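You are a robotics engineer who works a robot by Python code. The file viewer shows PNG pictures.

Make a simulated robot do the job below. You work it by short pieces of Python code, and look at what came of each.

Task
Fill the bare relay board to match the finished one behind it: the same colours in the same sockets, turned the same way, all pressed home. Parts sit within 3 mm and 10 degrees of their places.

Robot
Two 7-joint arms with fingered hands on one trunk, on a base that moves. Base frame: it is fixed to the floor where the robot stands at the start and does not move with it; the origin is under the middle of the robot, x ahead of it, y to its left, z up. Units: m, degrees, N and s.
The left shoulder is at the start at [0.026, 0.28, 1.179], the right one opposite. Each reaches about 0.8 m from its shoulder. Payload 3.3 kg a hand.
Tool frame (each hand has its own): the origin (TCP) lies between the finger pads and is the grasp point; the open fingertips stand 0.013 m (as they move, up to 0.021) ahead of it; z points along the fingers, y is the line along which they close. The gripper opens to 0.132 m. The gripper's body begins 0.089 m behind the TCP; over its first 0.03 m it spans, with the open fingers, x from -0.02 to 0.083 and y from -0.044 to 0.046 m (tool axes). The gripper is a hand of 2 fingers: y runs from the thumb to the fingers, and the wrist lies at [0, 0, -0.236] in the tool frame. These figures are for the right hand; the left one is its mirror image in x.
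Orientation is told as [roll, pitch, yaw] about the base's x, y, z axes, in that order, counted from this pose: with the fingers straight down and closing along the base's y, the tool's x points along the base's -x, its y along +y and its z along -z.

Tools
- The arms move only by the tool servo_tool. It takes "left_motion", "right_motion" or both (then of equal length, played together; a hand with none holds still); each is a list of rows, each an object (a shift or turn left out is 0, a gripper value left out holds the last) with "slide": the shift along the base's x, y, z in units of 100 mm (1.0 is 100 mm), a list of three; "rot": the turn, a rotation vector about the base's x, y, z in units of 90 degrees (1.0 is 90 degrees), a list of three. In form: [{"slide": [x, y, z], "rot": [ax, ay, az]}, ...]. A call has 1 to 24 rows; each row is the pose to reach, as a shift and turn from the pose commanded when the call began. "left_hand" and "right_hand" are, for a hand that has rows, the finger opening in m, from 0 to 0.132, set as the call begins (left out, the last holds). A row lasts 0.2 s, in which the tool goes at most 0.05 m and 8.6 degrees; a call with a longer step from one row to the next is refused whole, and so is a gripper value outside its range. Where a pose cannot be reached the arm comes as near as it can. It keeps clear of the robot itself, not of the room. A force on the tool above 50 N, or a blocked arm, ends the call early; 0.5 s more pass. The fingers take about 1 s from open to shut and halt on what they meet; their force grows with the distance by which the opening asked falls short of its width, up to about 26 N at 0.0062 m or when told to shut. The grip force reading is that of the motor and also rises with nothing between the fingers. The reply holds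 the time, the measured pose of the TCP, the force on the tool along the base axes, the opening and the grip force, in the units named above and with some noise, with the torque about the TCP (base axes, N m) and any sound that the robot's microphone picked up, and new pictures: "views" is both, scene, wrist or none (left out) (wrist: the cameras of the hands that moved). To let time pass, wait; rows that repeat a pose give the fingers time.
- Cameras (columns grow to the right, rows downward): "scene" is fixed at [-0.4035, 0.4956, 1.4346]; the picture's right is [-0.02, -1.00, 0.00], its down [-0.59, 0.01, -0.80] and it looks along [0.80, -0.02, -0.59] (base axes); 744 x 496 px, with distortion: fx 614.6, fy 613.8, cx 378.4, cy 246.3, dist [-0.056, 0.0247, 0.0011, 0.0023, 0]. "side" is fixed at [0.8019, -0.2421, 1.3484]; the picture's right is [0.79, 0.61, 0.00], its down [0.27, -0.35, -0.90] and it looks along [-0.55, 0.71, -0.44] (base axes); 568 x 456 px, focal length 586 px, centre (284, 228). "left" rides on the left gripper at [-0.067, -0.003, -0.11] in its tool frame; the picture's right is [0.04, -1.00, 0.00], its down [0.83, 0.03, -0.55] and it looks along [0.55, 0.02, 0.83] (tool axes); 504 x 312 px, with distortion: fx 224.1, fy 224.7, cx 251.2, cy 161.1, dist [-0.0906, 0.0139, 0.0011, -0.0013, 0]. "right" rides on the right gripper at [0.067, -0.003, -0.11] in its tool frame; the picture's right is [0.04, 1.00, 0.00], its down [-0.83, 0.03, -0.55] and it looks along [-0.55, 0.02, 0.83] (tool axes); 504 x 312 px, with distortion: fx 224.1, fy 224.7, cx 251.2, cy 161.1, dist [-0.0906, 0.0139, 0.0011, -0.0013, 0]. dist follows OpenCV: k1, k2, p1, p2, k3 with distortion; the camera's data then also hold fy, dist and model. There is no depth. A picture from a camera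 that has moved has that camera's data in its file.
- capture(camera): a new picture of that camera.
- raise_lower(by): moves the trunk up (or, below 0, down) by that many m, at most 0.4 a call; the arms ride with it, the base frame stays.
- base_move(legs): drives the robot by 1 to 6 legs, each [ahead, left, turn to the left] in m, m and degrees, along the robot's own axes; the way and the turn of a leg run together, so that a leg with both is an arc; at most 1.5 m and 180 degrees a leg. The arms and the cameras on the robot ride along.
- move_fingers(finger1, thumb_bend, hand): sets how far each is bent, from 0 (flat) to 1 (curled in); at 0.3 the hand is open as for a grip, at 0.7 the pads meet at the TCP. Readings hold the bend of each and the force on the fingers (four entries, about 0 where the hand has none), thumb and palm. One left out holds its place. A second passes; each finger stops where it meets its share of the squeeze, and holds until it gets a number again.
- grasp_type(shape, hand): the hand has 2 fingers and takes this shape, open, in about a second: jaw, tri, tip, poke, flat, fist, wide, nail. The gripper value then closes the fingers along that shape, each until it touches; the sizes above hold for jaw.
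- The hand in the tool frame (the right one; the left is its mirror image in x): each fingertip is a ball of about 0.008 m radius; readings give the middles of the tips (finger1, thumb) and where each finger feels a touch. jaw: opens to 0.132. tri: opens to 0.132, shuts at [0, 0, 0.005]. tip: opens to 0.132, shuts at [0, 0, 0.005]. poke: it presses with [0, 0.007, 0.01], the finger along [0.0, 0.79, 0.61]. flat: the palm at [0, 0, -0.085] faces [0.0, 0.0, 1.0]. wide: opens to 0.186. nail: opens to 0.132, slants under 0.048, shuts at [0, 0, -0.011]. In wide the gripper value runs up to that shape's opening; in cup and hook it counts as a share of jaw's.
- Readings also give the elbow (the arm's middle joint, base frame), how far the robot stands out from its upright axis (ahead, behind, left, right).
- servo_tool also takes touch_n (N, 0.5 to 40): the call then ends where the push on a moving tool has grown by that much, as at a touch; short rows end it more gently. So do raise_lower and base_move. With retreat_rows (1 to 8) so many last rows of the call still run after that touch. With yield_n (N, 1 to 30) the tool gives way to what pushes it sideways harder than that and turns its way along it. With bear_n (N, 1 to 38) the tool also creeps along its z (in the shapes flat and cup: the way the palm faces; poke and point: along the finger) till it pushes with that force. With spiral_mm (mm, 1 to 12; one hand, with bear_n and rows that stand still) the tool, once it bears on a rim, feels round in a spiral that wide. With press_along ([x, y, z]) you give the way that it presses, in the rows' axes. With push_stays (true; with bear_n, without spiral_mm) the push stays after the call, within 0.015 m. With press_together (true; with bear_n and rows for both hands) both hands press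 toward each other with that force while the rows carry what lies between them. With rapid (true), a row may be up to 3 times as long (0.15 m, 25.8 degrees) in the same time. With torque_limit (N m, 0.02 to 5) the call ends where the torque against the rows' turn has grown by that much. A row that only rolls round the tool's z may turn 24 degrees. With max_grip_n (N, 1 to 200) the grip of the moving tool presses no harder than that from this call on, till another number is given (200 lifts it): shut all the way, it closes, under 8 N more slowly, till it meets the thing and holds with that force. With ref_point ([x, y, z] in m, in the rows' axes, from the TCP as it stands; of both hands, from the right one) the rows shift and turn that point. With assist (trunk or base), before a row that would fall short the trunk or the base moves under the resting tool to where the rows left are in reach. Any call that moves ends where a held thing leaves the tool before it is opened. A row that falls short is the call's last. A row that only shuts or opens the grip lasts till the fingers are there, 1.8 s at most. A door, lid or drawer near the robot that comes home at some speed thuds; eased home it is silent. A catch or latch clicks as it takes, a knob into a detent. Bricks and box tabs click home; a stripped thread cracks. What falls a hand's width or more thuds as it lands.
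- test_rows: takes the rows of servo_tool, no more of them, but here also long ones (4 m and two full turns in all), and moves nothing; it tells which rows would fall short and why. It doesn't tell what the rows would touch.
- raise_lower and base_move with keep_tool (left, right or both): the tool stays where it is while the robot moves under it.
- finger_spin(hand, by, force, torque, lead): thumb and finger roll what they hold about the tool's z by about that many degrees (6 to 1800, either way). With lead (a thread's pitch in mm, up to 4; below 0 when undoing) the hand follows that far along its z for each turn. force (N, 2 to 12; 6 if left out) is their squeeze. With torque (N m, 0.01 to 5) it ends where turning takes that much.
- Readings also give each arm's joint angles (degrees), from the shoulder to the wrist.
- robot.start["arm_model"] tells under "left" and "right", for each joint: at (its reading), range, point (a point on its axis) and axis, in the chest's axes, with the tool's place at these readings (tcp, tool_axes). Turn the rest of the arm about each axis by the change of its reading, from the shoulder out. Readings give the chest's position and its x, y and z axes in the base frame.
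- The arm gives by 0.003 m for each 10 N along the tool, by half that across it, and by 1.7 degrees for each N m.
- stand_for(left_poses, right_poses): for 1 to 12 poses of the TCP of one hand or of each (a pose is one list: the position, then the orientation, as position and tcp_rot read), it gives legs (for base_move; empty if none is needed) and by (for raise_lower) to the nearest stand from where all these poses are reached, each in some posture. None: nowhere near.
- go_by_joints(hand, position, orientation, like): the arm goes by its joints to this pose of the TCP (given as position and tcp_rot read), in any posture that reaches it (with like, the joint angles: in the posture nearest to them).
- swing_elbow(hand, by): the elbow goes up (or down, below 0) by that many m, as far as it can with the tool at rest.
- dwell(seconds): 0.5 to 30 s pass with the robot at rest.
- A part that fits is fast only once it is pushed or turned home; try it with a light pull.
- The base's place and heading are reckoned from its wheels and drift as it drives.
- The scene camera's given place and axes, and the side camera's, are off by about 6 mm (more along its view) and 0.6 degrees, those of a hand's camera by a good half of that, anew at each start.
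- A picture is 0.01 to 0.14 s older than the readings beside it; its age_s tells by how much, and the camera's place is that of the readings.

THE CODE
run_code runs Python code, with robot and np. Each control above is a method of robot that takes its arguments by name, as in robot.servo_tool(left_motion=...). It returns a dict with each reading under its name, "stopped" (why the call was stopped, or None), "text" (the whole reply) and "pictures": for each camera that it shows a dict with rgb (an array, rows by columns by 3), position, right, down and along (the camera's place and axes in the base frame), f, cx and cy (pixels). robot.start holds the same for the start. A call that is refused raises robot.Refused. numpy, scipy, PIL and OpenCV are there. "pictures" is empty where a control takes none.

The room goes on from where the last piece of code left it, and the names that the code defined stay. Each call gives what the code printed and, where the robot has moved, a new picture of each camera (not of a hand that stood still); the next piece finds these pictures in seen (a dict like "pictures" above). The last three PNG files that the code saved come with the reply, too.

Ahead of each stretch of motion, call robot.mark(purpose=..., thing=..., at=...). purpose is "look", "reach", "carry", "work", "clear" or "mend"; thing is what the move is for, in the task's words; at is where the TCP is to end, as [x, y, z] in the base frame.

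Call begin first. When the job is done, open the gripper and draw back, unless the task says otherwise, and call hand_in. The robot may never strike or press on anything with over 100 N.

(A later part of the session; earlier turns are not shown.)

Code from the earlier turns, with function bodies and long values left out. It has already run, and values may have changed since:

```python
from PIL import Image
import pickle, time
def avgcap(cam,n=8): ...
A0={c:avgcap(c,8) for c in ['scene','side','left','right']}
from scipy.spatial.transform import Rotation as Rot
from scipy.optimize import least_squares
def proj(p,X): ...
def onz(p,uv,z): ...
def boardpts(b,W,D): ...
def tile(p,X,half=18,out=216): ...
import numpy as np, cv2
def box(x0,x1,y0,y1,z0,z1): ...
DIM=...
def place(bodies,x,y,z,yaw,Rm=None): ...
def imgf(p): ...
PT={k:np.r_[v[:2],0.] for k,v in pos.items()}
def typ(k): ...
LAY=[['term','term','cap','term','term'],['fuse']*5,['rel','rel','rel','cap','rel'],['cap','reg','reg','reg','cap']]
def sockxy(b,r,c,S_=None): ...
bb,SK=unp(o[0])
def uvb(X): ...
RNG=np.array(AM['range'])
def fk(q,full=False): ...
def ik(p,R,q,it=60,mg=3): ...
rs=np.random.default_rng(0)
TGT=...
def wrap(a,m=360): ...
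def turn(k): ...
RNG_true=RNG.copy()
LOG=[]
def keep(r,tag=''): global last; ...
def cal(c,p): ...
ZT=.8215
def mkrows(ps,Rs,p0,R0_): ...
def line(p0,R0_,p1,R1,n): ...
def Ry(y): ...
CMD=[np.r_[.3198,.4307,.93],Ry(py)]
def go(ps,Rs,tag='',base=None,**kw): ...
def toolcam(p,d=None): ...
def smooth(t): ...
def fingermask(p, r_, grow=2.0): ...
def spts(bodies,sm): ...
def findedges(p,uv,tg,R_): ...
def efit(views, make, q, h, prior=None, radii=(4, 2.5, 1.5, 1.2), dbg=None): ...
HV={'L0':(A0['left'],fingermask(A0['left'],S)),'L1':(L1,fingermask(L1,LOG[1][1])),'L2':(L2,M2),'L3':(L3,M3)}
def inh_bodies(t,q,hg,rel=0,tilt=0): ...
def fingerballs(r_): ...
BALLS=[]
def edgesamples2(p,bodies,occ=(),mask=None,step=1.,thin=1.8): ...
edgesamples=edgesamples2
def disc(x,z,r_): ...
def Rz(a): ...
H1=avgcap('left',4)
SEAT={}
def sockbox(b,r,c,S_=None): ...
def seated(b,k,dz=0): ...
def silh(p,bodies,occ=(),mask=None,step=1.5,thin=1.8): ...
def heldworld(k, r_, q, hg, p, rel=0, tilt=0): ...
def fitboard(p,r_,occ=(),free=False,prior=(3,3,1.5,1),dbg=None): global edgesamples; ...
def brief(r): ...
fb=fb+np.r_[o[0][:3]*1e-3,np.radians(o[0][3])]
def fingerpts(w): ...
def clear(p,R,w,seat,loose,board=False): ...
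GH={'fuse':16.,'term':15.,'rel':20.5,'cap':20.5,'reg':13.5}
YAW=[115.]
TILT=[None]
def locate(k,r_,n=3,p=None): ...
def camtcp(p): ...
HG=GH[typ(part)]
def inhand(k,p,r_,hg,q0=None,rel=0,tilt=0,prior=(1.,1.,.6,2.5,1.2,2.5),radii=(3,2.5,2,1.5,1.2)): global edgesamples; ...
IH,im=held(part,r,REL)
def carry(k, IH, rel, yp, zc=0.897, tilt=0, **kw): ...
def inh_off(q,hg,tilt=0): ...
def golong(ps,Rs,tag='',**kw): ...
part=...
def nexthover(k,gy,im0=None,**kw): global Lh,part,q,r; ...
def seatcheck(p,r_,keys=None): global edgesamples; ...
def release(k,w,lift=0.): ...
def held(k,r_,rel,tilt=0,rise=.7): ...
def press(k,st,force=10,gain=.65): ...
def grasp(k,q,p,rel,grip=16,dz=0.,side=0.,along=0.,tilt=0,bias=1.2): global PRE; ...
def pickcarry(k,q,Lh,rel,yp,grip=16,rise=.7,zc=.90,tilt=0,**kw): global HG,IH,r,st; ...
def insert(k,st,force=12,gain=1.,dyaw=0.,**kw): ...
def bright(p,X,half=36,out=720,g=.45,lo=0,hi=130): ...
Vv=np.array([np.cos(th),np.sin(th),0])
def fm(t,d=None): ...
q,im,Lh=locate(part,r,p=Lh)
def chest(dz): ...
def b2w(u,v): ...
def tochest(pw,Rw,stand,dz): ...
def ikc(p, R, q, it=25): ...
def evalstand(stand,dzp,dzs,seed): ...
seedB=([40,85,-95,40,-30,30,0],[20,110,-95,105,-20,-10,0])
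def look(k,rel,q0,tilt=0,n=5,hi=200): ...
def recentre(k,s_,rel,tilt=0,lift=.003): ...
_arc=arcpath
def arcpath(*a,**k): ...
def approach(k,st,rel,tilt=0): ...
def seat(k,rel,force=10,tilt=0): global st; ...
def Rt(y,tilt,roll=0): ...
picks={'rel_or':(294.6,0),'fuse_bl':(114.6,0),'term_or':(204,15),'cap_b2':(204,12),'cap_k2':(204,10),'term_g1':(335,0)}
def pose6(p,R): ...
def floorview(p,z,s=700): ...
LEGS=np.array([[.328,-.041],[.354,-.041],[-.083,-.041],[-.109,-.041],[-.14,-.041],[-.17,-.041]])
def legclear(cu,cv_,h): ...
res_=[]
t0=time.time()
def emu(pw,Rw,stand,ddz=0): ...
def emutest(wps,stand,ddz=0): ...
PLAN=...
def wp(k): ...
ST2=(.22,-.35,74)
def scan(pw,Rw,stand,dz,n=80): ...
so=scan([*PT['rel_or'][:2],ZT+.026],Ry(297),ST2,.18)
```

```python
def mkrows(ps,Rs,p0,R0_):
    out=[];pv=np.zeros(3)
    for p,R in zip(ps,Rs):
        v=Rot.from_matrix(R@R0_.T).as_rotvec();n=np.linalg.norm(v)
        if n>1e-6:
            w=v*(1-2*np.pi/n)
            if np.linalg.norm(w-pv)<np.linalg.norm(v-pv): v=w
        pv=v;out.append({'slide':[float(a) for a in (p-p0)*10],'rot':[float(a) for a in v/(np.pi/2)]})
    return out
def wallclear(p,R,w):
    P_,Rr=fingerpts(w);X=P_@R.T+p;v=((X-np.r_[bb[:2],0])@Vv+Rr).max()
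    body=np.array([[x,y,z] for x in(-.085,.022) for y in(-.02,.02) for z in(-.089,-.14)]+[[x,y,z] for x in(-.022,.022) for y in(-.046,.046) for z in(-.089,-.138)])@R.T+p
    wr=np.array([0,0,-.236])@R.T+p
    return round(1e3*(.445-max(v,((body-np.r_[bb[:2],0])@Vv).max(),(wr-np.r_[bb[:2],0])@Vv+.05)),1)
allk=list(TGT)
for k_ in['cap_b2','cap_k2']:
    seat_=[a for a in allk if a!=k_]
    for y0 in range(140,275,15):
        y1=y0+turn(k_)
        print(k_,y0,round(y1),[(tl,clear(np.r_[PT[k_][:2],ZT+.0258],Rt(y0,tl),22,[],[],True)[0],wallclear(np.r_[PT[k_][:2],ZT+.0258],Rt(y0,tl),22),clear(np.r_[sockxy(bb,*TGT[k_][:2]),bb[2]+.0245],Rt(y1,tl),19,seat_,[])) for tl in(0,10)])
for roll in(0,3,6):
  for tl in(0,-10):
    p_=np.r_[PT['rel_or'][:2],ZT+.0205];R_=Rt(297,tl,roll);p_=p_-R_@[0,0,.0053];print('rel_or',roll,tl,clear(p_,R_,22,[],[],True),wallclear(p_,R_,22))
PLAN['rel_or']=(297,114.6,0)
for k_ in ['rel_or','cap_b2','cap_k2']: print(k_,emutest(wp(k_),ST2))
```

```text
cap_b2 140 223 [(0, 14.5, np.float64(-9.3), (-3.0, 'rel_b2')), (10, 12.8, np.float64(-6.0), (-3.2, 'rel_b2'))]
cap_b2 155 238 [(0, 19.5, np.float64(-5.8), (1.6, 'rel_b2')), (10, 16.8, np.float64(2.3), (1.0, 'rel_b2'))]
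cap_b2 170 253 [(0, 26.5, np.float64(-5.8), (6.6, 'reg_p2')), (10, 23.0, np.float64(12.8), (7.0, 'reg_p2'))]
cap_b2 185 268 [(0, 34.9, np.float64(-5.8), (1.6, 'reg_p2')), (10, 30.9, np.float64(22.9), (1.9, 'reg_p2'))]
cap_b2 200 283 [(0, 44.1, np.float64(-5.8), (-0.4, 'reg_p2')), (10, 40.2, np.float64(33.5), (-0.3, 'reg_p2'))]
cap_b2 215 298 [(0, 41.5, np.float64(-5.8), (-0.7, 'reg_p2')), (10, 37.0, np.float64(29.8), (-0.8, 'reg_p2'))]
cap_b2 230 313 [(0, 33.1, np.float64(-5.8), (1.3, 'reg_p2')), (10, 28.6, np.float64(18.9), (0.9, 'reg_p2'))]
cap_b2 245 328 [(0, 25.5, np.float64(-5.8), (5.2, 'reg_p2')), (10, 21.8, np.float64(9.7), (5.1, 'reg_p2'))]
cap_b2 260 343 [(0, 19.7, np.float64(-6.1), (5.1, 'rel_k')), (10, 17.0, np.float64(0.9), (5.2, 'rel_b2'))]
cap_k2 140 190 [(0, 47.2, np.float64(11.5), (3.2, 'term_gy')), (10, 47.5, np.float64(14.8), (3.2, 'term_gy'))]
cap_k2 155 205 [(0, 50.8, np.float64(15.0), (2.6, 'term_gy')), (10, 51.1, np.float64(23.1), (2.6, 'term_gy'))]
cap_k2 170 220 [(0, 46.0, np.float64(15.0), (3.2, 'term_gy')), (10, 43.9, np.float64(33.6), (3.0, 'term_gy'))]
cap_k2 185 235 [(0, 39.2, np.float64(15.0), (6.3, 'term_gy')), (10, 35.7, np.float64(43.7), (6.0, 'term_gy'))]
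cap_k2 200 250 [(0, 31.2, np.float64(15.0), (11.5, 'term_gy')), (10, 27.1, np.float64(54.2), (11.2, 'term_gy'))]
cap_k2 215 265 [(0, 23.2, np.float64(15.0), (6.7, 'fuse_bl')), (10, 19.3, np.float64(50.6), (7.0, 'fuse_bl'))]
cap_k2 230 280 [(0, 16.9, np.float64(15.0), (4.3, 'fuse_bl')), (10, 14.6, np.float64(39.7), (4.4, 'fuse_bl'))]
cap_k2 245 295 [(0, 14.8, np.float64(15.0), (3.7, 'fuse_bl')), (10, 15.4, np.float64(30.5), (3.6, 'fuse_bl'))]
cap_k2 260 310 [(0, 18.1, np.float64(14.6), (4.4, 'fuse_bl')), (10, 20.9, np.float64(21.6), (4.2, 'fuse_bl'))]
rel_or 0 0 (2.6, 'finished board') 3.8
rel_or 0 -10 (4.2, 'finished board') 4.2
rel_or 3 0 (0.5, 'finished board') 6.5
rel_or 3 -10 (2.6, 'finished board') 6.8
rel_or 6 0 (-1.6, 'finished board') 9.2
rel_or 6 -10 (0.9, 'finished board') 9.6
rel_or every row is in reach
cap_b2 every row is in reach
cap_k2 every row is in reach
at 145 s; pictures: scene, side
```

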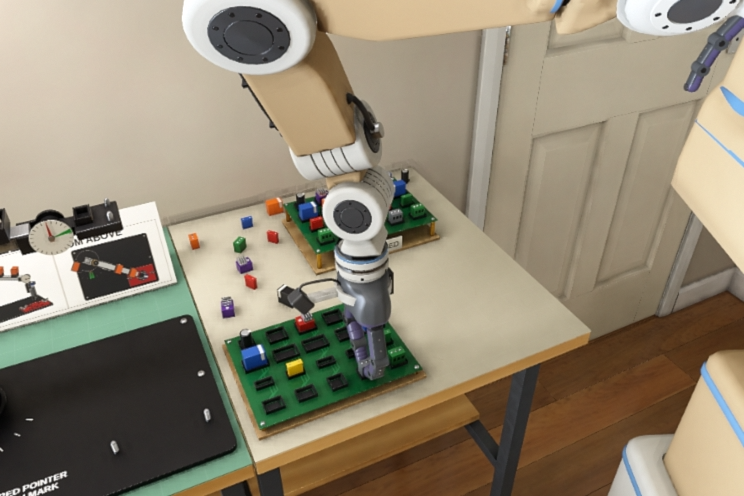

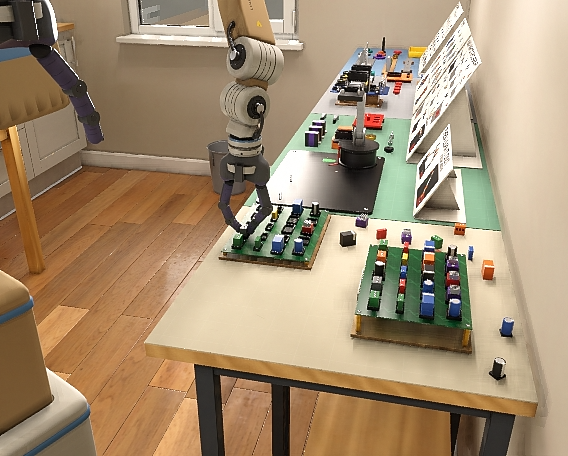

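```python
im0=release(part,.027)
ST2=(.22,-.352,74)
robot.mark(purpose='reach',thing='purple regulator',at=[*PT['reg_p2'][:2],.84])
ps,Rs=line(CMD[0],CMD[1],CMD[0]+[0,0,.075],Ry(YAW[0]),4);r=go(ps,Rs,'up',views='none');TILT[0]=None;assert not r.get('heard') and not r['stopped']
cur=np.array(last['robot x, y, heading']);hd=np.degrees(bb[3])-ST2[2];d=b2w(*ST2[:2])-cur[:2];dl=Rz(-hd)[:2,:2]@d
print(hd-cur[2],dl)
r=keep(robot.base_move(legs=[[0,0,float(hd-cur[2])],[float(dl[0]),float(dl[1]),0]]));brief(r);print(r['robot x, y, heading'],b2w(*ST2[:2]),hd)
Image.fromarray(im0).save('a.png')
```

```text
t 145.9 stop  p [0.1311 0.4973 0.8571] rot [1.9, 0.3, 113.3] F [-0.6, -0.8, 0.1] Fm None open 0.028 grip 0.1 q [ 38  88 -97 110 -34 -18 -54] HEARD None
seats: fuse_g dz 0.5+-0.2 rms 0.35; reg_r dz -0.5+-0.1 rms 0.40; cap_b1 dz 0.6+-0.1 rms 0.52; term_g2 dz 1.4+-0.1 rms 0.38; term_gy dz 1.4+-0.2 rms 0.58
t 147.1 stop  p [0.1296 0.4981 0.9315] rot [0.0, 0.2, 113.4] F [1.2, -0.3, 0.4] Fm None open 0.0281 grip 0.1 q [ 42 100 -90 125 -45 -18 -50] HEARD None
-49.26070525717024 [-0.2022  0.0923]
t 151.8 stop  p [0.3873 0.4542 0.9307] rot [0.1, 0.3, 65.7] F [-0.2, -0.6, -1.0] Fm None open 0.0281 grip 0.1 q [ 42 100 -89 124 -45 -18 -50] HEARD None
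[-0.0719, 0.2144, -47.7] [-0.0628  0.2122] -49.36070525717024
at 152 s; pictures: scene, right, left, side, a.png
```

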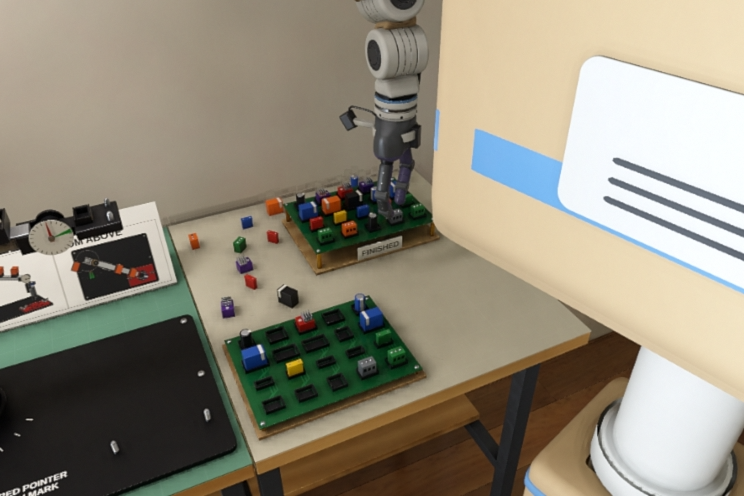

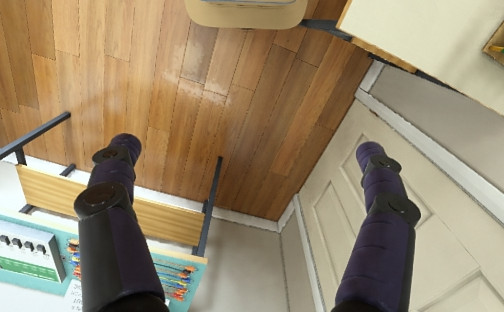

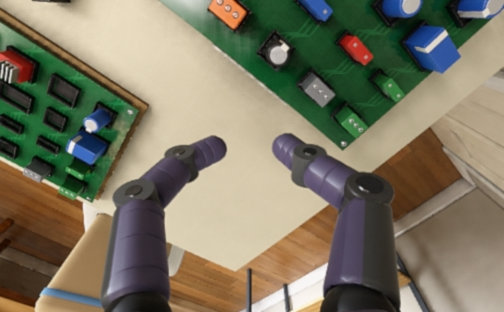

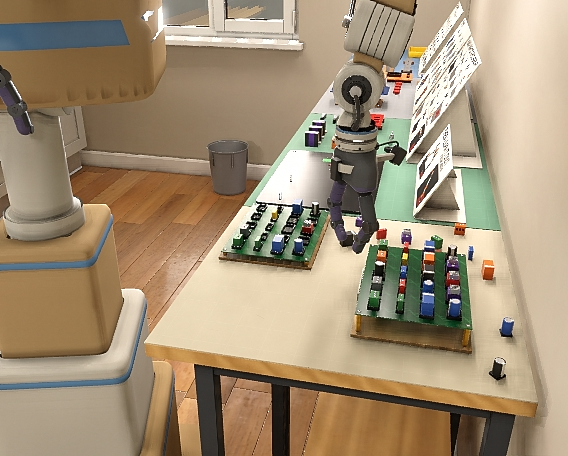

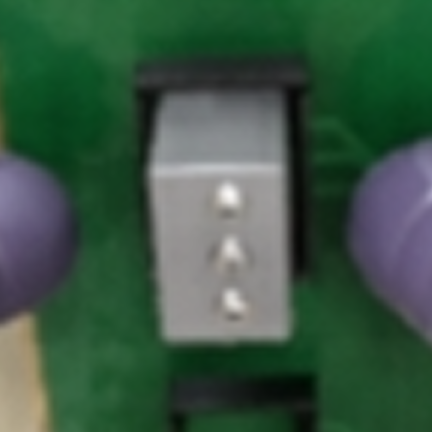

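```python
Lb=avgcap('left',4);pw=cal('left',Lb)
old=np.array([boardpts(bb,.2069,.1512)['BR'],boardpts(bb,.2069,.1512)['FR'],boardpts(fb,.2069,.1512)['FR']])
new=np.array([onz(pw,[131.5,112.5],.839)[0],onz(pw,[88.5,197],.839)[0],onz(pw,[343.5,144],.8625)[0]]);print((new-old)*1e3)
c0=np.array(last['left_position'])*[1,1,0]
def xf(q): return lambda V:(V-c0)@Rz(q[3]).T+c0+np.array(q[:3])*1e-3
o=least_squares(lambda q:(xf([q[0],q[1],0,q[2]])(old)-new)[:,:2].ravel()*1e3,[0,0,0]);print(o.x,o.fun.round(1))
B0=[]
for k_ in['term_g2','term_gy','cap_k2','fuse_g','fuse_r2','rel_b2','term_or']: B0+=sockbox(fb,*TGT[k_][:2])+seated(fb,k_,.0005)[:2]
for rc in[(3,3),(2,3),(1,3),(3,4),(2,4),(0,4),(0,3),(2,2)]: B0+=sockbox(bb,*rc)
for k_ in['rel_b2','cap_b1','term_g2','term_gy']: B0+=seated(bb,k_,.0005)[:2]
for b_,m_ in[(bb,0),(fb,0)]: B0+=place([box(-108.5,108.5,-81,81,-1.6,0)],*b_[:3],np.degrees(b_[3])-90)
mk=lambda q,i:[(xf(q)(V),F) for V,F in B0]
D=[];f=efit([(pw,fingermask(Lb,last,2),())],mk,[o.x[0],o.x[1],0,o.x[2]],[.1]*4,[3,3,1,1],(4,3,2,1.5),D);print(f)
im=cv2.resize(Lb['rgb'],None,fx=3,fy=3,interpolation=cv2.INTER_CUBIC)
for a in proj(pw,spts(mk(f[0],0),D[0][2])): cv2.circle(im,tuple((a*3-.5).round().astype(int)),1,(0,255,255),-1)
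Image.fromarray(im[:660]).save('a.png');DRIFT=f[0].copy()
```

```text
[[ 0.6846 -0.1553  1.2901]
 [ 3.3046  2.5956  1.2901]
 [-0.1374  1.2041  1.2245]]
[ 1.3504  0.8151 -0.2348] [ 0.8  1.4 -2.  -0.8  1.2 -0.7]
(array([0.1964, 1.0186, 0.9658, 0.1425]), 0.36790345669737545, 1753, array([0.0224, 0.0269, 0.0333, 0.0086]))
at 152 s; pictures: a.png
```

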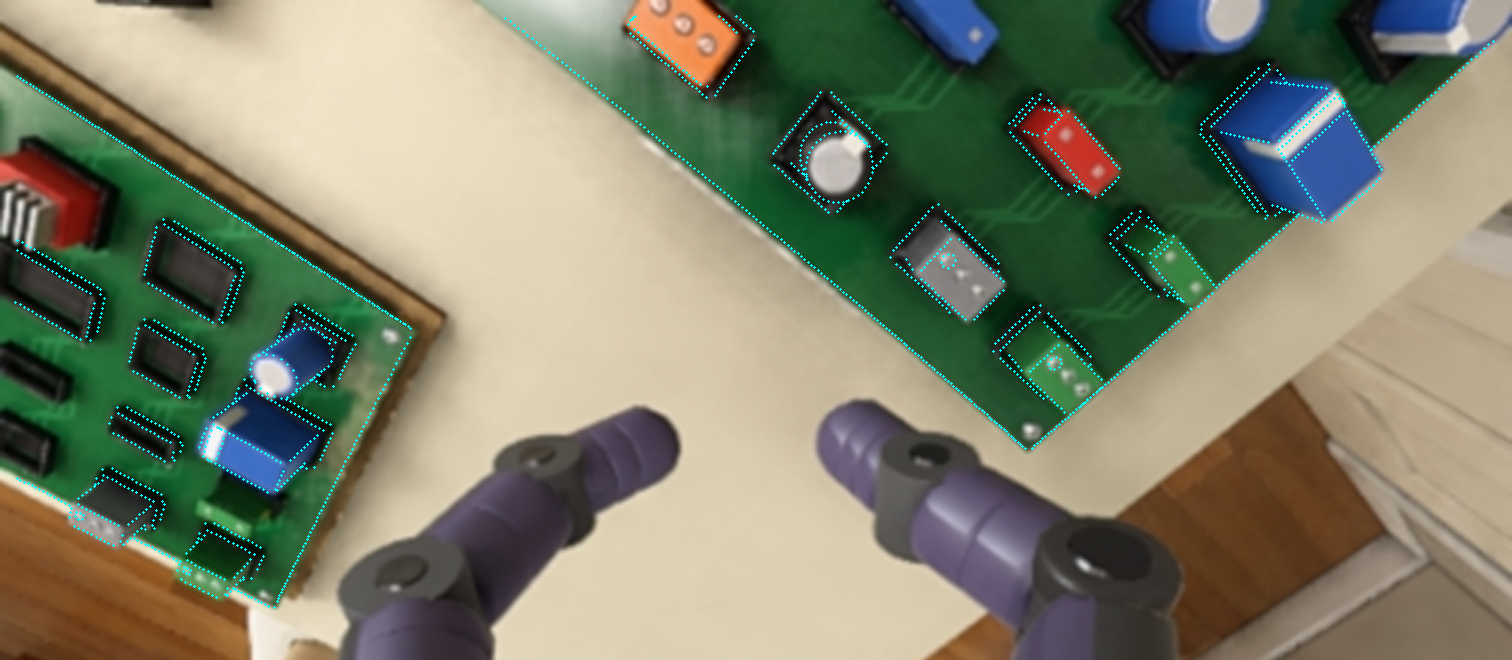

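```python
dq=DRIFT*[.7,.7,0,.3]
for k_ in PT: PT[k_]=np.r_[xf(dq)(np.r_[PT[k_][:2],0])[:2],PT[k_][2]+dq[3]]
for b_ in(bb,fb): b_[:2]=xf(dq)(np.r_[b_[:2],0])[:2];b_[3]+=np.radians(dq[3])
BY=np.degrees(bb[3])-90
YAW[0]=65.7;CMD[0]=np.array(last['left_position']);CMD[1]=Ry(YAW[0]);TILT[0]=None
print(uvb(np.array(last['robot x, y, heading'][:2])))
_arc0=_arc
def arcpath(p0,y0,p1,y1,zc,t0=None,t1=None):
    if p0[2]>zc+.004:  # start high: glide down on the way
        ps,Rs=_arc0(p0,y0,p1,y1,p0[2],t0,t1);n=len(ps)
        for i in range(n): ps[i][2]=p0[2]+(zc-p0[2])*smooth(((i+1)/n-.3)/.5)+(p1[2]-zc)*(1-smooth((n-i-1)/4.))
    else: ps,Rs=_arc0(p0,y0,p1,y1,zc,t0,t1)
    return ps+[ps[-1]]*2,Rs+[Rs[-1]]*2
def pathclear(ps,Rs,w,k):
    return min(clear(p,R,w,list(SEAT),[k_ for k_ in PT if k_ not in SEAT and k_!=k],True) for p,R in zip(ps,Rs))
ps,Rs=arcpath(CMD[0],YAW[0],np.r_[PT['reg_p2'][:2],.863],190,.90);c_=pathclear(ps,Rs,28,'reg_p2');print(len(ps),c_);assert c_[0]>10
nexthover('reg_p2',190.,None,zc=.90)
```

```text
[[ 0.2147 -0.3596]]
23 (38.1, 'F:cap_k2')
t 156.7 stop  p [0.2667 0.7019 0.8636] rot [0.0, -0.1, -170.4] F [0.0, -0.5, -0.5] Fm [0.48, -0.57, 0.13] open 0.0281 grip 0.1 q [   6   85 -140   92   44   -6   56] HEARD None
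reg_p2 seen at [ 0.2653  0.7033 12.7127] shift [-1.5  1.   2.4] rms 0.36 n 117 sd [0.08 0.06 0.5 ]
at 157 s; pictures: scene, left, side, a.png
```

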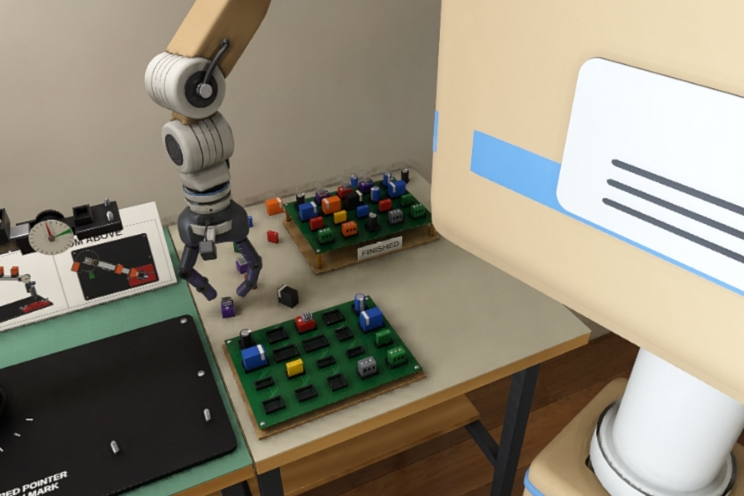

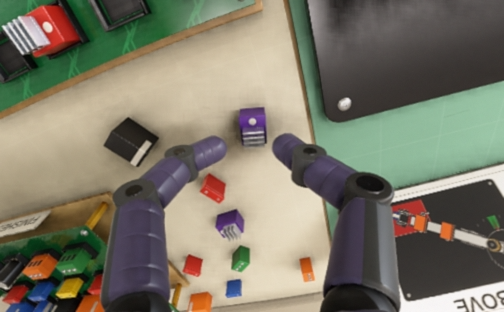

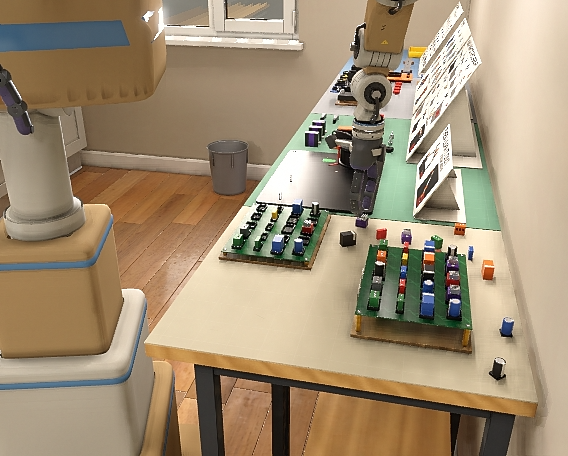

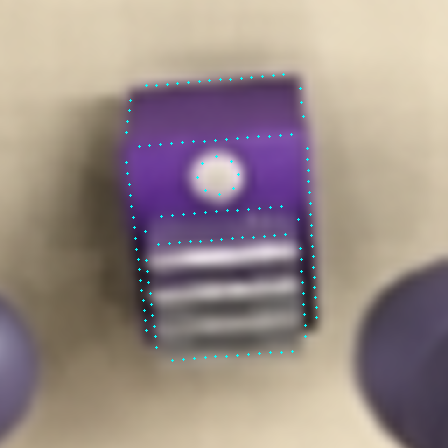

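```python
_fm4=fm
def fm(t,d=None):
    B=_fm4(t,d);d=DIM[t] if d is None else d
    if t=='reg': B=[B[0],disc(-6.6,d[2]+.3,2.25),B[2]]
    return B
def inhand(k,p,r_,hg,q0=None,rel=0,tilt=0,prior=(1.,1.,.6,2.,1.,1.6),radii=(3,2.5,2,1.5,1.2)):
    global edgesamples
    pc=toolcam(p);t=typ(k);BALLS[:]=fingerballs(r_);D=[]
    def es(p,b,occ=(),mask=None):
        sm=edgesamples2(p,b,occ,mask)
        if t=='reg' and len(sm): sm=sm[sm[:,0]<=(1 if abs(rel)>90 else 0)]
        return sm
    edgesamples=es
    try: o=efit([(pc,None,())],lambda q,i:inh_bodies(t,q,hg,rel,tilt),np.zeros(6) if q0 is None else q0,[.1]*3+[.5]*3,np.array(prior)*.5,radii,D)
    finally: BALLS[:]=[];edgesamples=edgesamples2
    X=[0,0,.008];im=tile(pc,X,36,432);c=proj(pc,X)[0]
    if D:
        for a,b,w in zip(proj(pc,spts(inh_bodies(t,o[0],hg,rel,tilt),D[0][2])),D[0][3],D[0][5]):
            cv2.circle(im,tuple(((a-c)*6+215.5).round().astype(int)),1,(0,255,255),-1)
    return o,im
_look=look
def look(k,rel,q0,tilt=0,n=5,hi=200): return _look(k,rel,IH,tilt,n,hi)
def reachok(k,y1,tl=0):
    s=sockxy(bb,*TGT[k][:2]);g=ZT+(GH[typ(k)]+5.3)*1e-3;p=PT[k][:2];y0=YAW[0]
    w=[([*p,g],y0),([*p,.90],y0),([*((p+s)/2),.90],(y0+y1)/2),([*s,.90],y1),([*s,g+.008],y1)]
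    t=robot.test_rows(left_motion=mkrows([np.array(a) for a,b in w],[Rt(b,tl) for a,b in w],*CMD))['text'].split('\n')[0];print(t[:250]);return 'every' in t
q,im,Lh=locate(part,last,p=Lh)
assert reachok(part,114.6)
REL=180;pickcarry(part,q,Lh,REL,114.6,bias=.3)
```

```text
reg_p2 seen at [ 0.2652  0.7033 12.6491] shift [-1.6  1.   2.3] rms 0.33 n 114 sd [0.08 0.06 0.49]
every row is in reach
shift [ -1.9   1.8 -22.6] yaw 192.6 seen-CMD [ 0.  -1.3  1.6]
t 157.7 stop  p [0.2644 0.7057 0.8406] rot [0.0, 0.1, -167.5] F [-1.0, -1.1, -0.5] Fm None open 0.0281 grip 0.1 q [  -3   80 -131   86   44   -7   62] HEARD None
offset before closing [0.3 0.9 0.  0.  0.  0.5]
t 158.8 stop  p [0.2646 0.7059 0.8409] rot [0.0, 0.1, -167.5] F [0.0, -0.4, 0.1] Fm [-0.01, -0.06, 0.2] open 0.0146 grip 16.0 q [  -3   80 -131   86   44   -7   62] HEARD None
[[-0.0003, 0.0139, 0.0049], [-0.0001, -0.0152, 0.0039]] [[0.0005, 0.0092, 0.0051], [0.0007, -0.0091, 0.0044]]
before [ 0.3  0.9  0.  -0.   0.   0.2] 0.31 119
held   [ 0.6 -0.3  0.7  0.2  0.4  0.2] 0.25 87
t 162.6 stop  p [0.2343 0.5457 0.8673] rot [-0.1, 0.3, 114.5] F [-0.2, 0.5, -0.4] Fm [0.26, 0.16, -0.12] open 0.015 grip 15.9 q [  -6   90 -104  125   25  -32  -32] HEARD None
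in hand [ 0.6 -0.1  0.8 -0.5 -0.2  0.2] 0.28 103 | board [-0.98 -0.15  0.99 -0.38] 0.4 503 | err u,v,z mm [ 0.9   2.07 11.7 ] yaw 0.4 lean u,v [-0.3 -0.5]
at 163 s; pictures: scene, left, side, a.png
```

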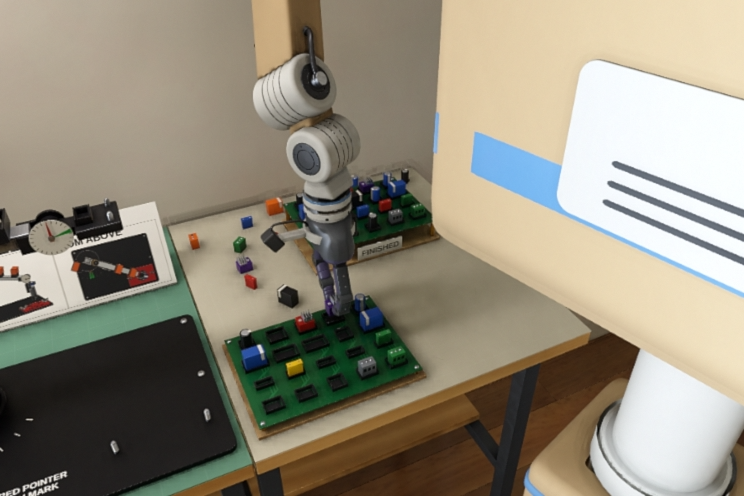

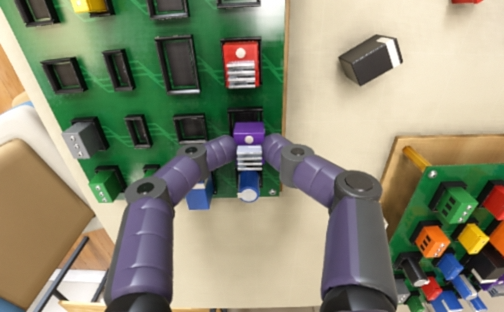

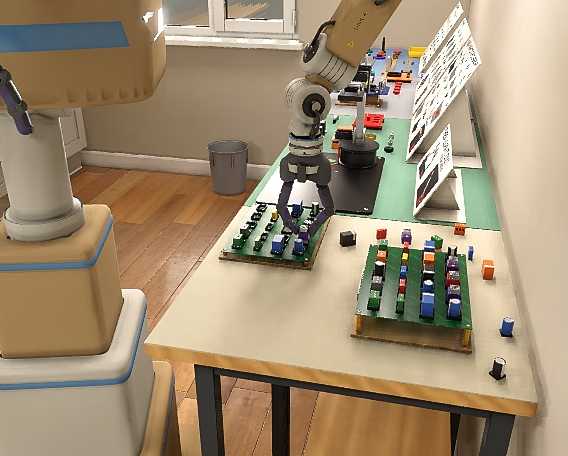

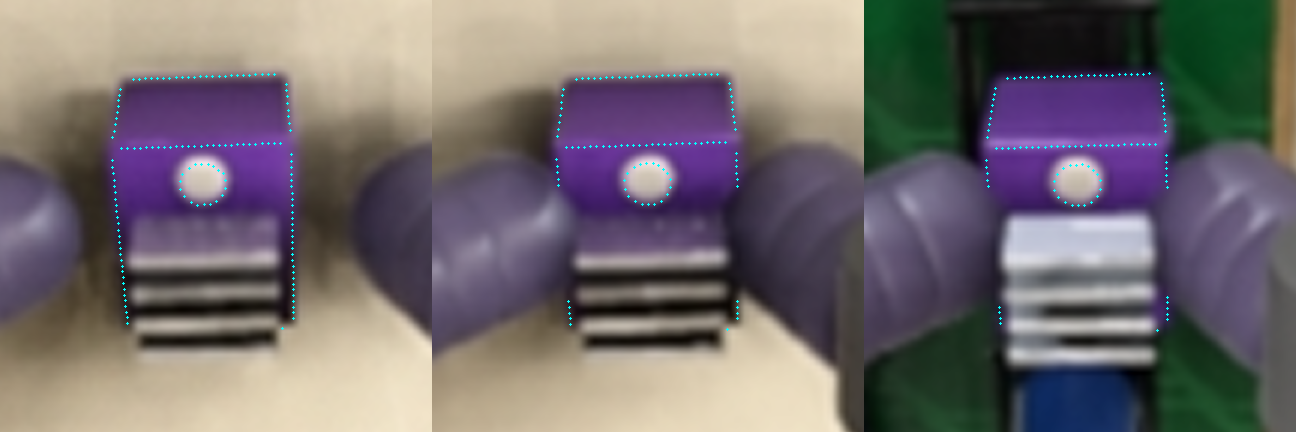

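```python
ok=seat(part,REL)
if ok:
    im0=release(part,.023)
    nexthover('fuse_r2',239.,im0,zc=.90)
```

```text
t 163.5 stop  p [0.233  0.5445 0.866 ] rot [0.1, 0.3, 114.0] F [0.6, 0.2, -0.4] Fm [0.41, -0.02, -0.65] open 0.015 grip 16.4 q [  -6   89 -104  125   25  -33  -32] HEARD None
in hand [ 1.  -0.1  0.7 -0.3  1.7  0.2] 0.27 104 | board [-1.47 -0.11  0.05 -0.43] 0.42 480 | err u,v,z mm [-0.07  0.37 11.62] yaw 0.1 lean u,v [-2.1 -0.3]
t 165.1 stop stopped in row 5 (left hand): the force on the tool changed  p [0.2326 0.5452 0.858 ] rot [0.0, 0.3, 114.0] F [0.1, 0.6, 2.1] Fm None open 0.0159 grip 16.4 q [  -6   88 -104  123   25  -33  -32] HEARD None
sank 6.1 of 11.6
at 165 s; pictures: scene, left, side, a.png
```

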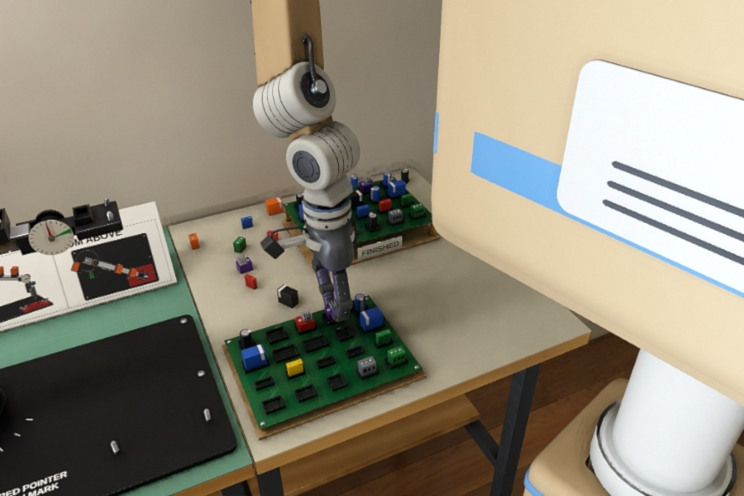

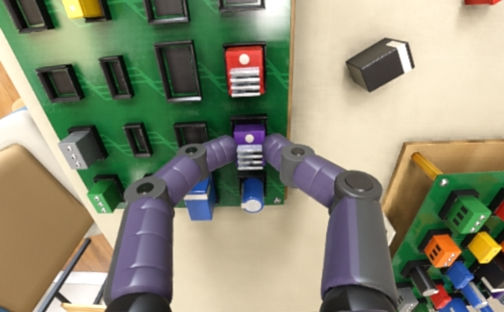

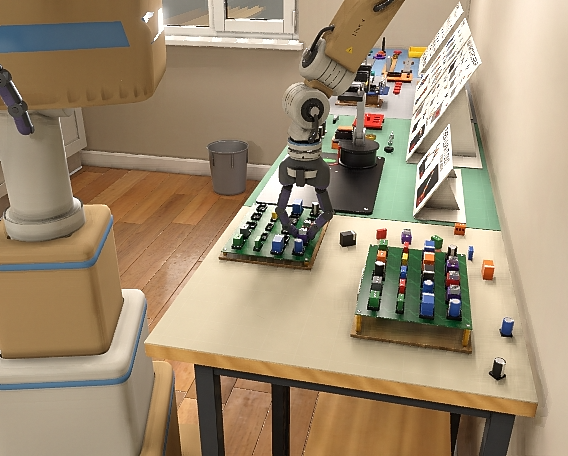

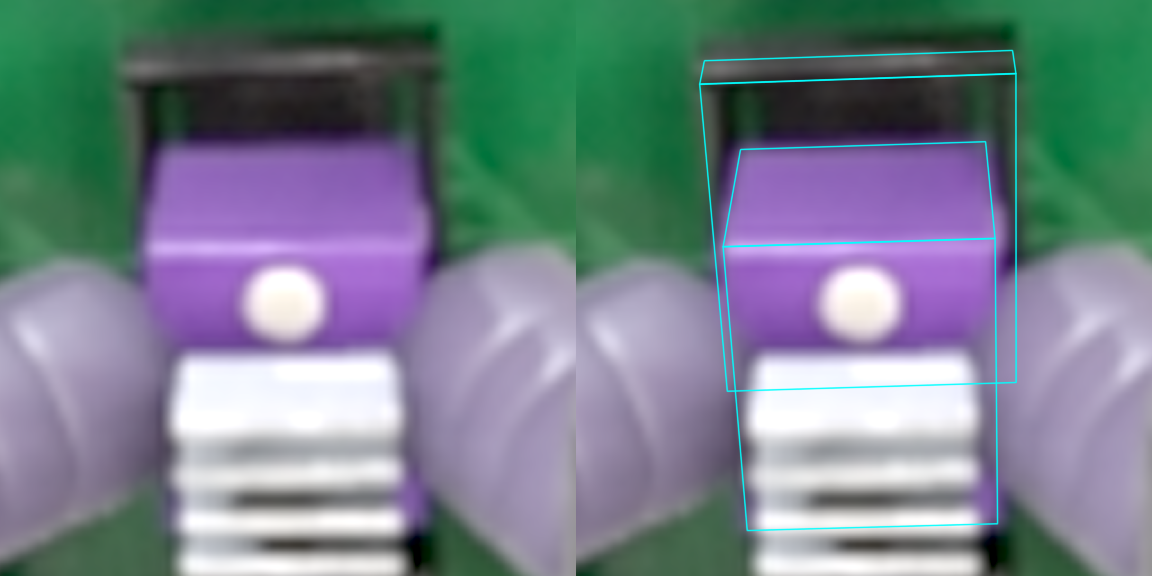

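```python
st2=look(part,REL,IH);print(last['left_wrist_torque'],last['left_touch'])
dbg=[];pp=avgcap('left',4);_=fitboard(pp,last,heldworld(part,last,st2['q'],HG,pp,REL)[0],dbg=dbg);Image.fromarray(dbg[0][:860,:1300]).save('b.png')
```

```text
in hand [ 2.2 -0.5  0.5 -0.1 -0.5  0.7] 0.32 91 | board [-1.6  -0.91 -1.   -0.59] 0.4 487 | err u,v,z mm [-2.86  0.86  5.63] yaw 0.7 lean u,v [ 0.3 -0. ]
[0.0, -0.01, 0.01] [[-0.0007, 0.0087, 0.0039], [0.0004, -0.0086, 0.0045]]
at 165 s; pictures: a.png, b.png
```

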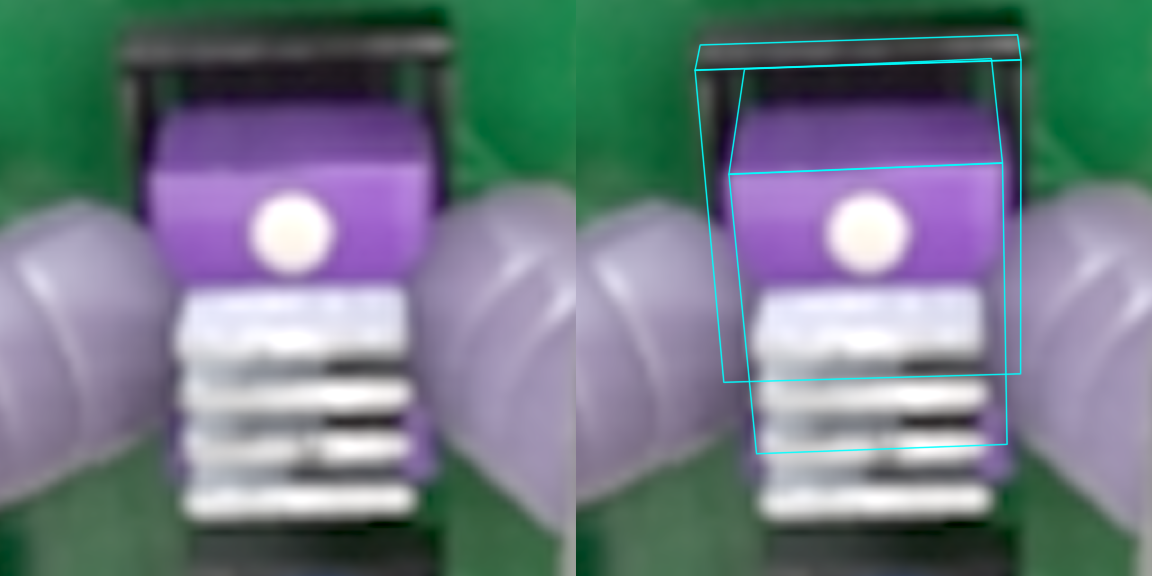

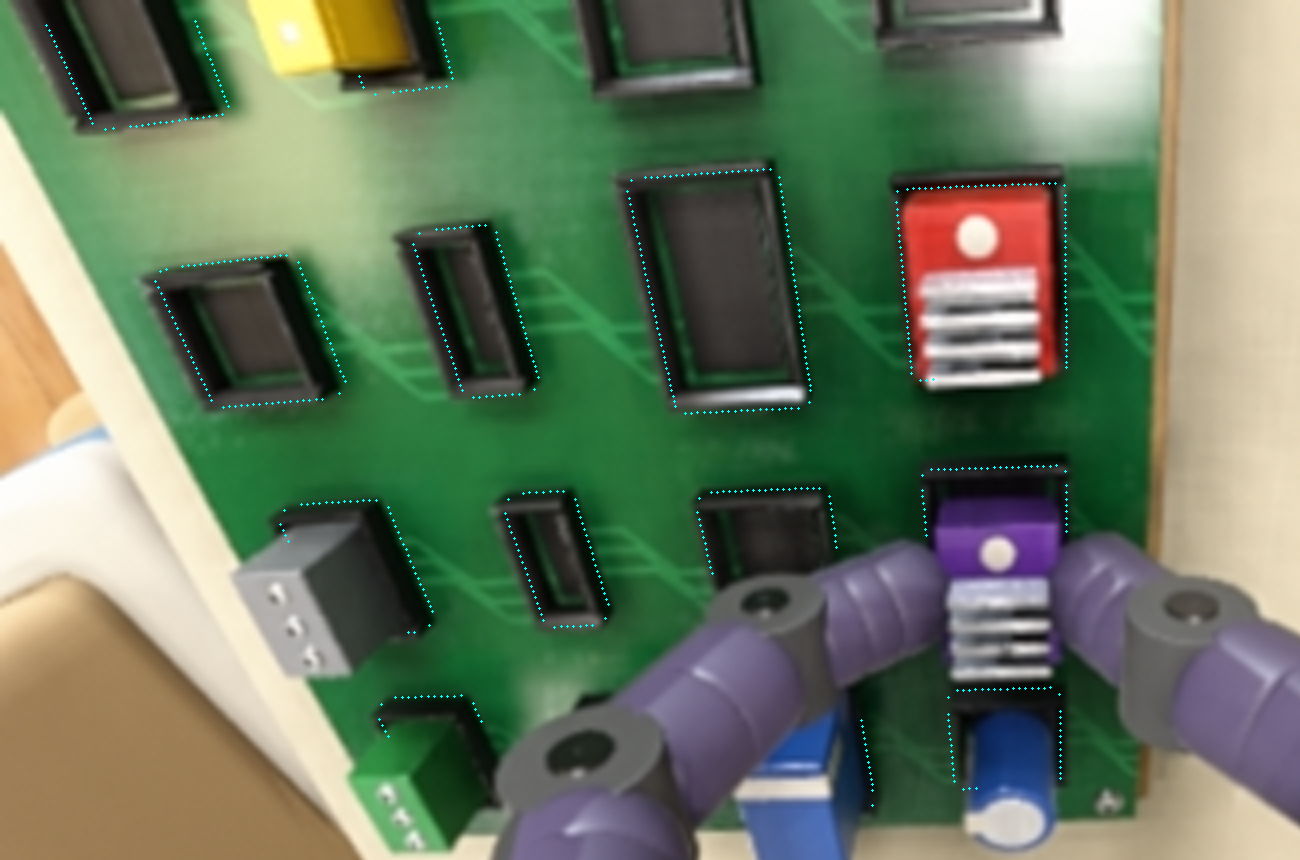

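```python
PL={'rel':[26.7,15.4],'fuse':[18.7,6.6],'term':[19.5,12.6],'cap':[15.2,15.2],'reg':[21.2,17.1]}
FS={'eb':1.8,'et':2.8,'h':6.,'adj':{t_:np.zeros(2) for t_ in PL}}
def sockbox(b,r,c,S_=None,F_=None):
    F_=F_ or FS;xy=sockxy(b,r,c,S_);t=LAY[r][c];L,W=(np.array(PL[t])+F_['adj'][t])/2
    V,F=box(-1,1,-1,1,0,F_['h']);V[:4,:2]*=[L+F_['eb'],W+F_['eb']];V[4:,:2]*=[L+F_['et'],W+F_['et']]
    return place([(V,F)],xy[0],xy[1],b[2],np.degrees(b[3])-90)
rH1=[r_ for t_,r_ in LOG if t_=='carry'][0]
def cellsin(pw): return [(r,c) for r in range(4) for c in range(5) if (lambda uv:0<uv[0]<504 and -10<uv[1]<312)(proj(pw,[*sockxy(bb,r,c),bb[2]])[0])]
occ_now=heldworld(part,last,st2['q'],HG,pp,REL)[0]+[b for k_ in SEAT for b in seated(bb,k_)]
vs=[(cal('left',H1),fingermask(H1,rH1,2),heldworld('fuse_g',rH1,np.array([.1,1.2,2.6,-2.7,1.5,.5]),14.5,H1)[0]),(cal('left',pp),fingermask(pp,last,2),occ_now),(cal('left',A0['left']),HV['L0'][1],())]
cl=[[rc for rc in cellsin(v[0]) if not(i==1 and rc in[TGT[k_][:2] for k_ in SEAT]+[(3,3)])] for i,v in enumerate(vs)]
def unp(q,i):
    F_={'eb':q[0],'et':q[1],'h':q[2],'adj':{t_:q[3+2*j:5+2*j] for j,t_ in enumerate(PL)}};a=q[15+4*i:19+4*i]
    return bb+np.r_[a[:3]*1e-3,np.radians(a[3])],dict(SK,pu=q[13],pv=q[14]),F_
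def mk(q,i):
    b,S_,F_=unp(q,i);return [sockbox(b,r,c,S_,F_)[0] for r,c in cl[i]]
edgesamples=silh;D=[]
try: o=efit(vs,mk,np.r_[1.8,2.8,6,np.zeros(10),SK['pu'],SK['pv'],0,-.7,0,0,-1,0,0,-.2,0,-.7,0,0],[.1]*27,np.r_[1,1,1.5,[.3]*10,.1,.1,[2,2,1,.5]*3],(4,3,2.5,1.5,1.2),D)
finally: edgesamples=edgesamples2
print(o[0].round(2),o[1:3])
ims=[]
for i,src in[(0,H1),(1,pp)]:
    im=cv2.resize(src['rgb'],None,fx=4,fy=4,interpolation=cv2.INTER_CUBIC)
    for a in proj(vs[i][0],spts(mk(o[0],i),D[i][2])): cv2.circle(im,tuple((a*4-.5).round().astype(int)),1,(0,255,255),-1)
    ims.append(im[:660,500:1750] if i==0 else im[:660,:1250])
Image.fromarray(np.vstack(ims)).save('a.png');qS=o[0].copy()
```

```text
[ 1.49  2.29  6.26  0.1  -0.27 -0.6   0.24 -0.43 -0.22 -0.56  0.9  -0.16  0.96 42.12 37.78 -0.51 -0.78 -0.22  0.02 -1.68  0.44 -0.45  0.89  0.13 -2.05 -0.21  0.01] (0.2757369050689474, 1186)
at 165 s; pictures: a.png
```

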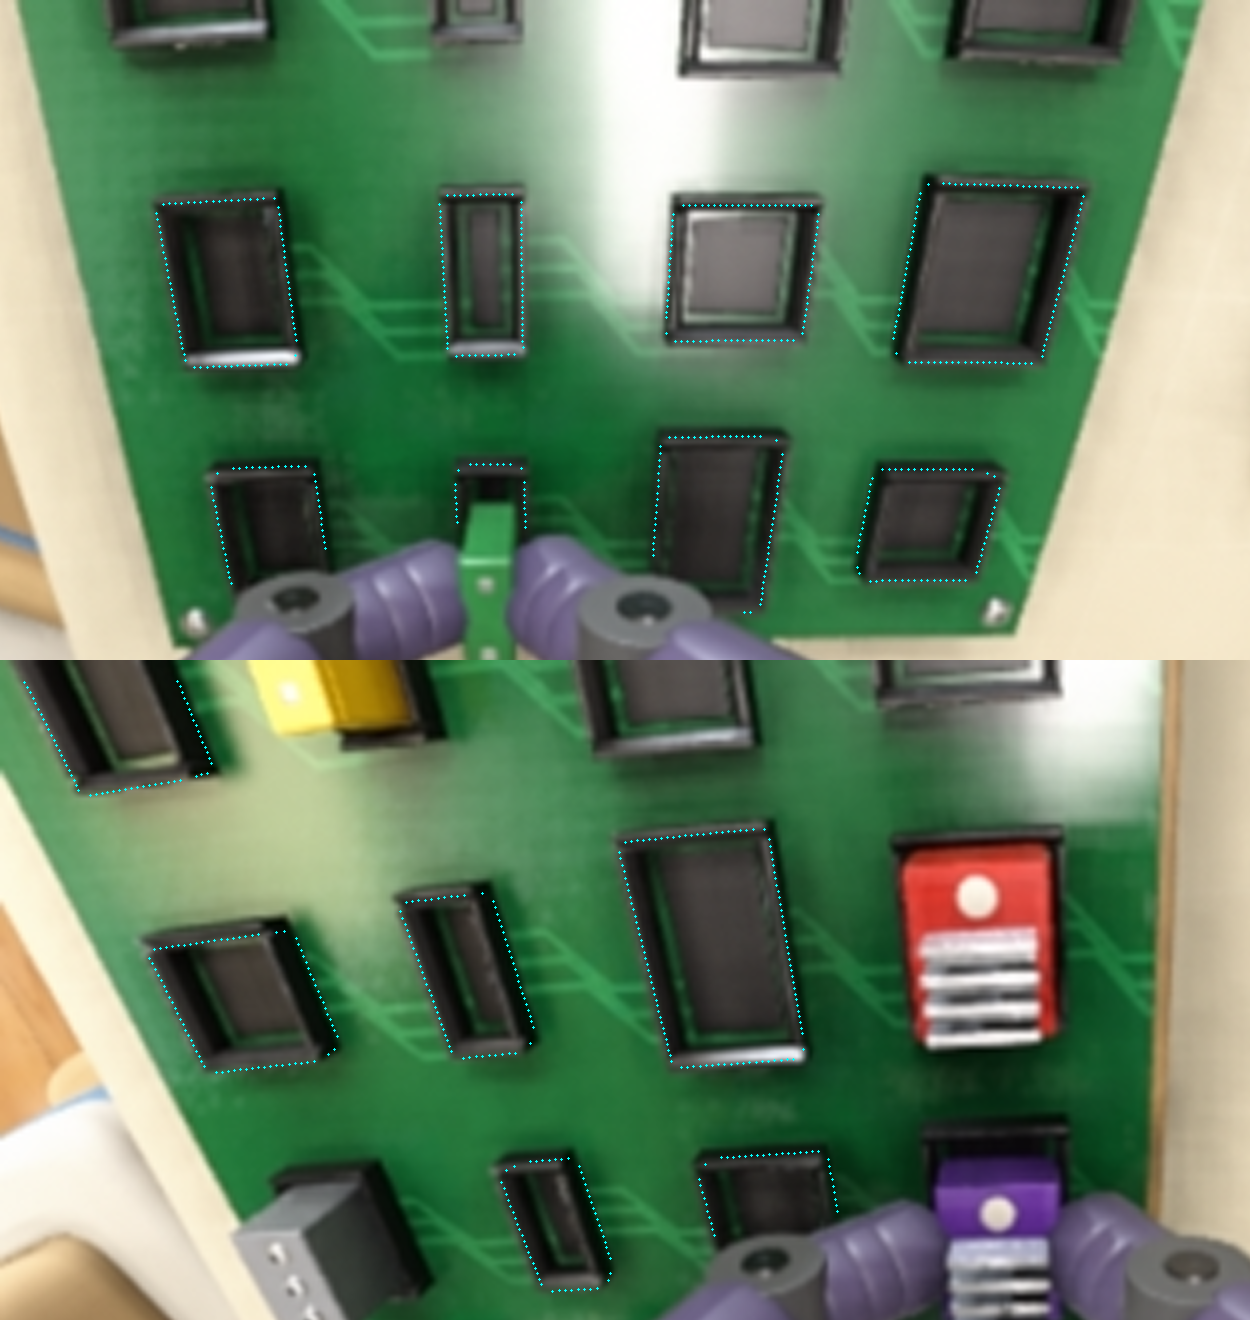

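```python
_fe=findedges
CEN=[None]
def findsil(p,uv,tg,R_):
    nr=np.c_[-tg[:,1],tg[:,0]];cs=CEN[0](p);j=np.linalg.norm(uv[:,None]-cs[None],axis=2).argmin(1);nr*=np.sign(((uv-cs[j])*nr).sum(1))[:,None]
    s=np.arange(-R_-1,R_+1.01,.25);im=imgf(p);im=np.ascontiguousarray((im[...,1]-.5*im[...,0]-.5*im[...,2])*1.3+.3*im[...,1],dtype=np.float32);v=0
    for dt in(-1,0,1):
        P_=(uv[:,None]+s[None,:,None]*nr[:,None]+dt*tg[:,None]-.5).astype(np.float32);v=v+cv2.remap(im,P_[...,0],P_[...,1],cv2.INTER_CUBIC)/3
    g=np.maximum(v[:,4:]-v[:,:-4],0);s=s[2:-2]
    pk=np.zeros_like(g,bool);pk[:,1:-1]=(g[:,1:-1]>=g[:,:-2])&(g[:,1:-1]>g[:,2:])
    sc=np.where(pk,g*np.exp(-.5*(s/(R_*1.))**2),0);i=np.clip(sc.argmax(1),1,len(s)-2);j=np.arange(len(i))
    a,b,c=g[j,i-1],g[j,i],g[j,i+1];d=s[i]+.25*np.clip(.5*(a-c)/np.minimum(a-2*b+c,-1e-6),-1,1)
    return uv+d[:,None]*nr,nr,np.clip((b-4)/15,0,1)*(sc.max(1)>0)
CEN[0]=lambda p:proj(p,[[*sockxy(bb,r,c),bb[2]+.003] for r in range(4) for c in range(5)])
edgesamples=silh;findedges=findsil;D=[]
try:
    q_=np.r_[2.2,2.6,5.5,np.zeros(10),SK['pu'],SK['pv'],0,-.7,0,0,-1.5,0,0,.3,0,-1,0,0]
    for rep in range(2):
        o=efit(vs,mk,q_,[.1]*27,np.r_[1,1,1.5,[.3]*10,.1,.1,[2,2,1,.5]*3],(4,3,2.5,2),D);q_=o[0].copy();q_[3:13]=0
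finally: edgesamples=edgesamples2;findedges=_fe
print(o[0].round(2),o[1:3])
ims=[]
for i,src in[(0,H1),(1,pp)]:
    im=cv2.resize(src['rgb'],None,fx=4,fy=4,interpolation=cv2.INTER_CUBIC)
    for a in proj(vs[i][0],spts(mk(o[0],i),D[i][2])): cv2.circle(im,tuple((a*4-.5).round().astype(int)),1,(0,255,255),-1)
    ims.append(im[:660,500:1750] if i==0 else im[:660,:1250])
Image.fromarray(np.vstack(ims)).save('a.png');qS=o[0].copy()
```

```text
[ 2.79  2.97  5.32  0.81 -0.32 -0.16 -0.35  0.08 -0.37  0.12 -0.05  0.1   0.13 41.98 37.89 -0.3  -0.62  0.69  0.11 -1.91  0.72  0.45  0.28 -0.86 -1.27 -0.07 -0.06] (0.1982708161462912, 1350)
at 165 s; pictures: a.png
```

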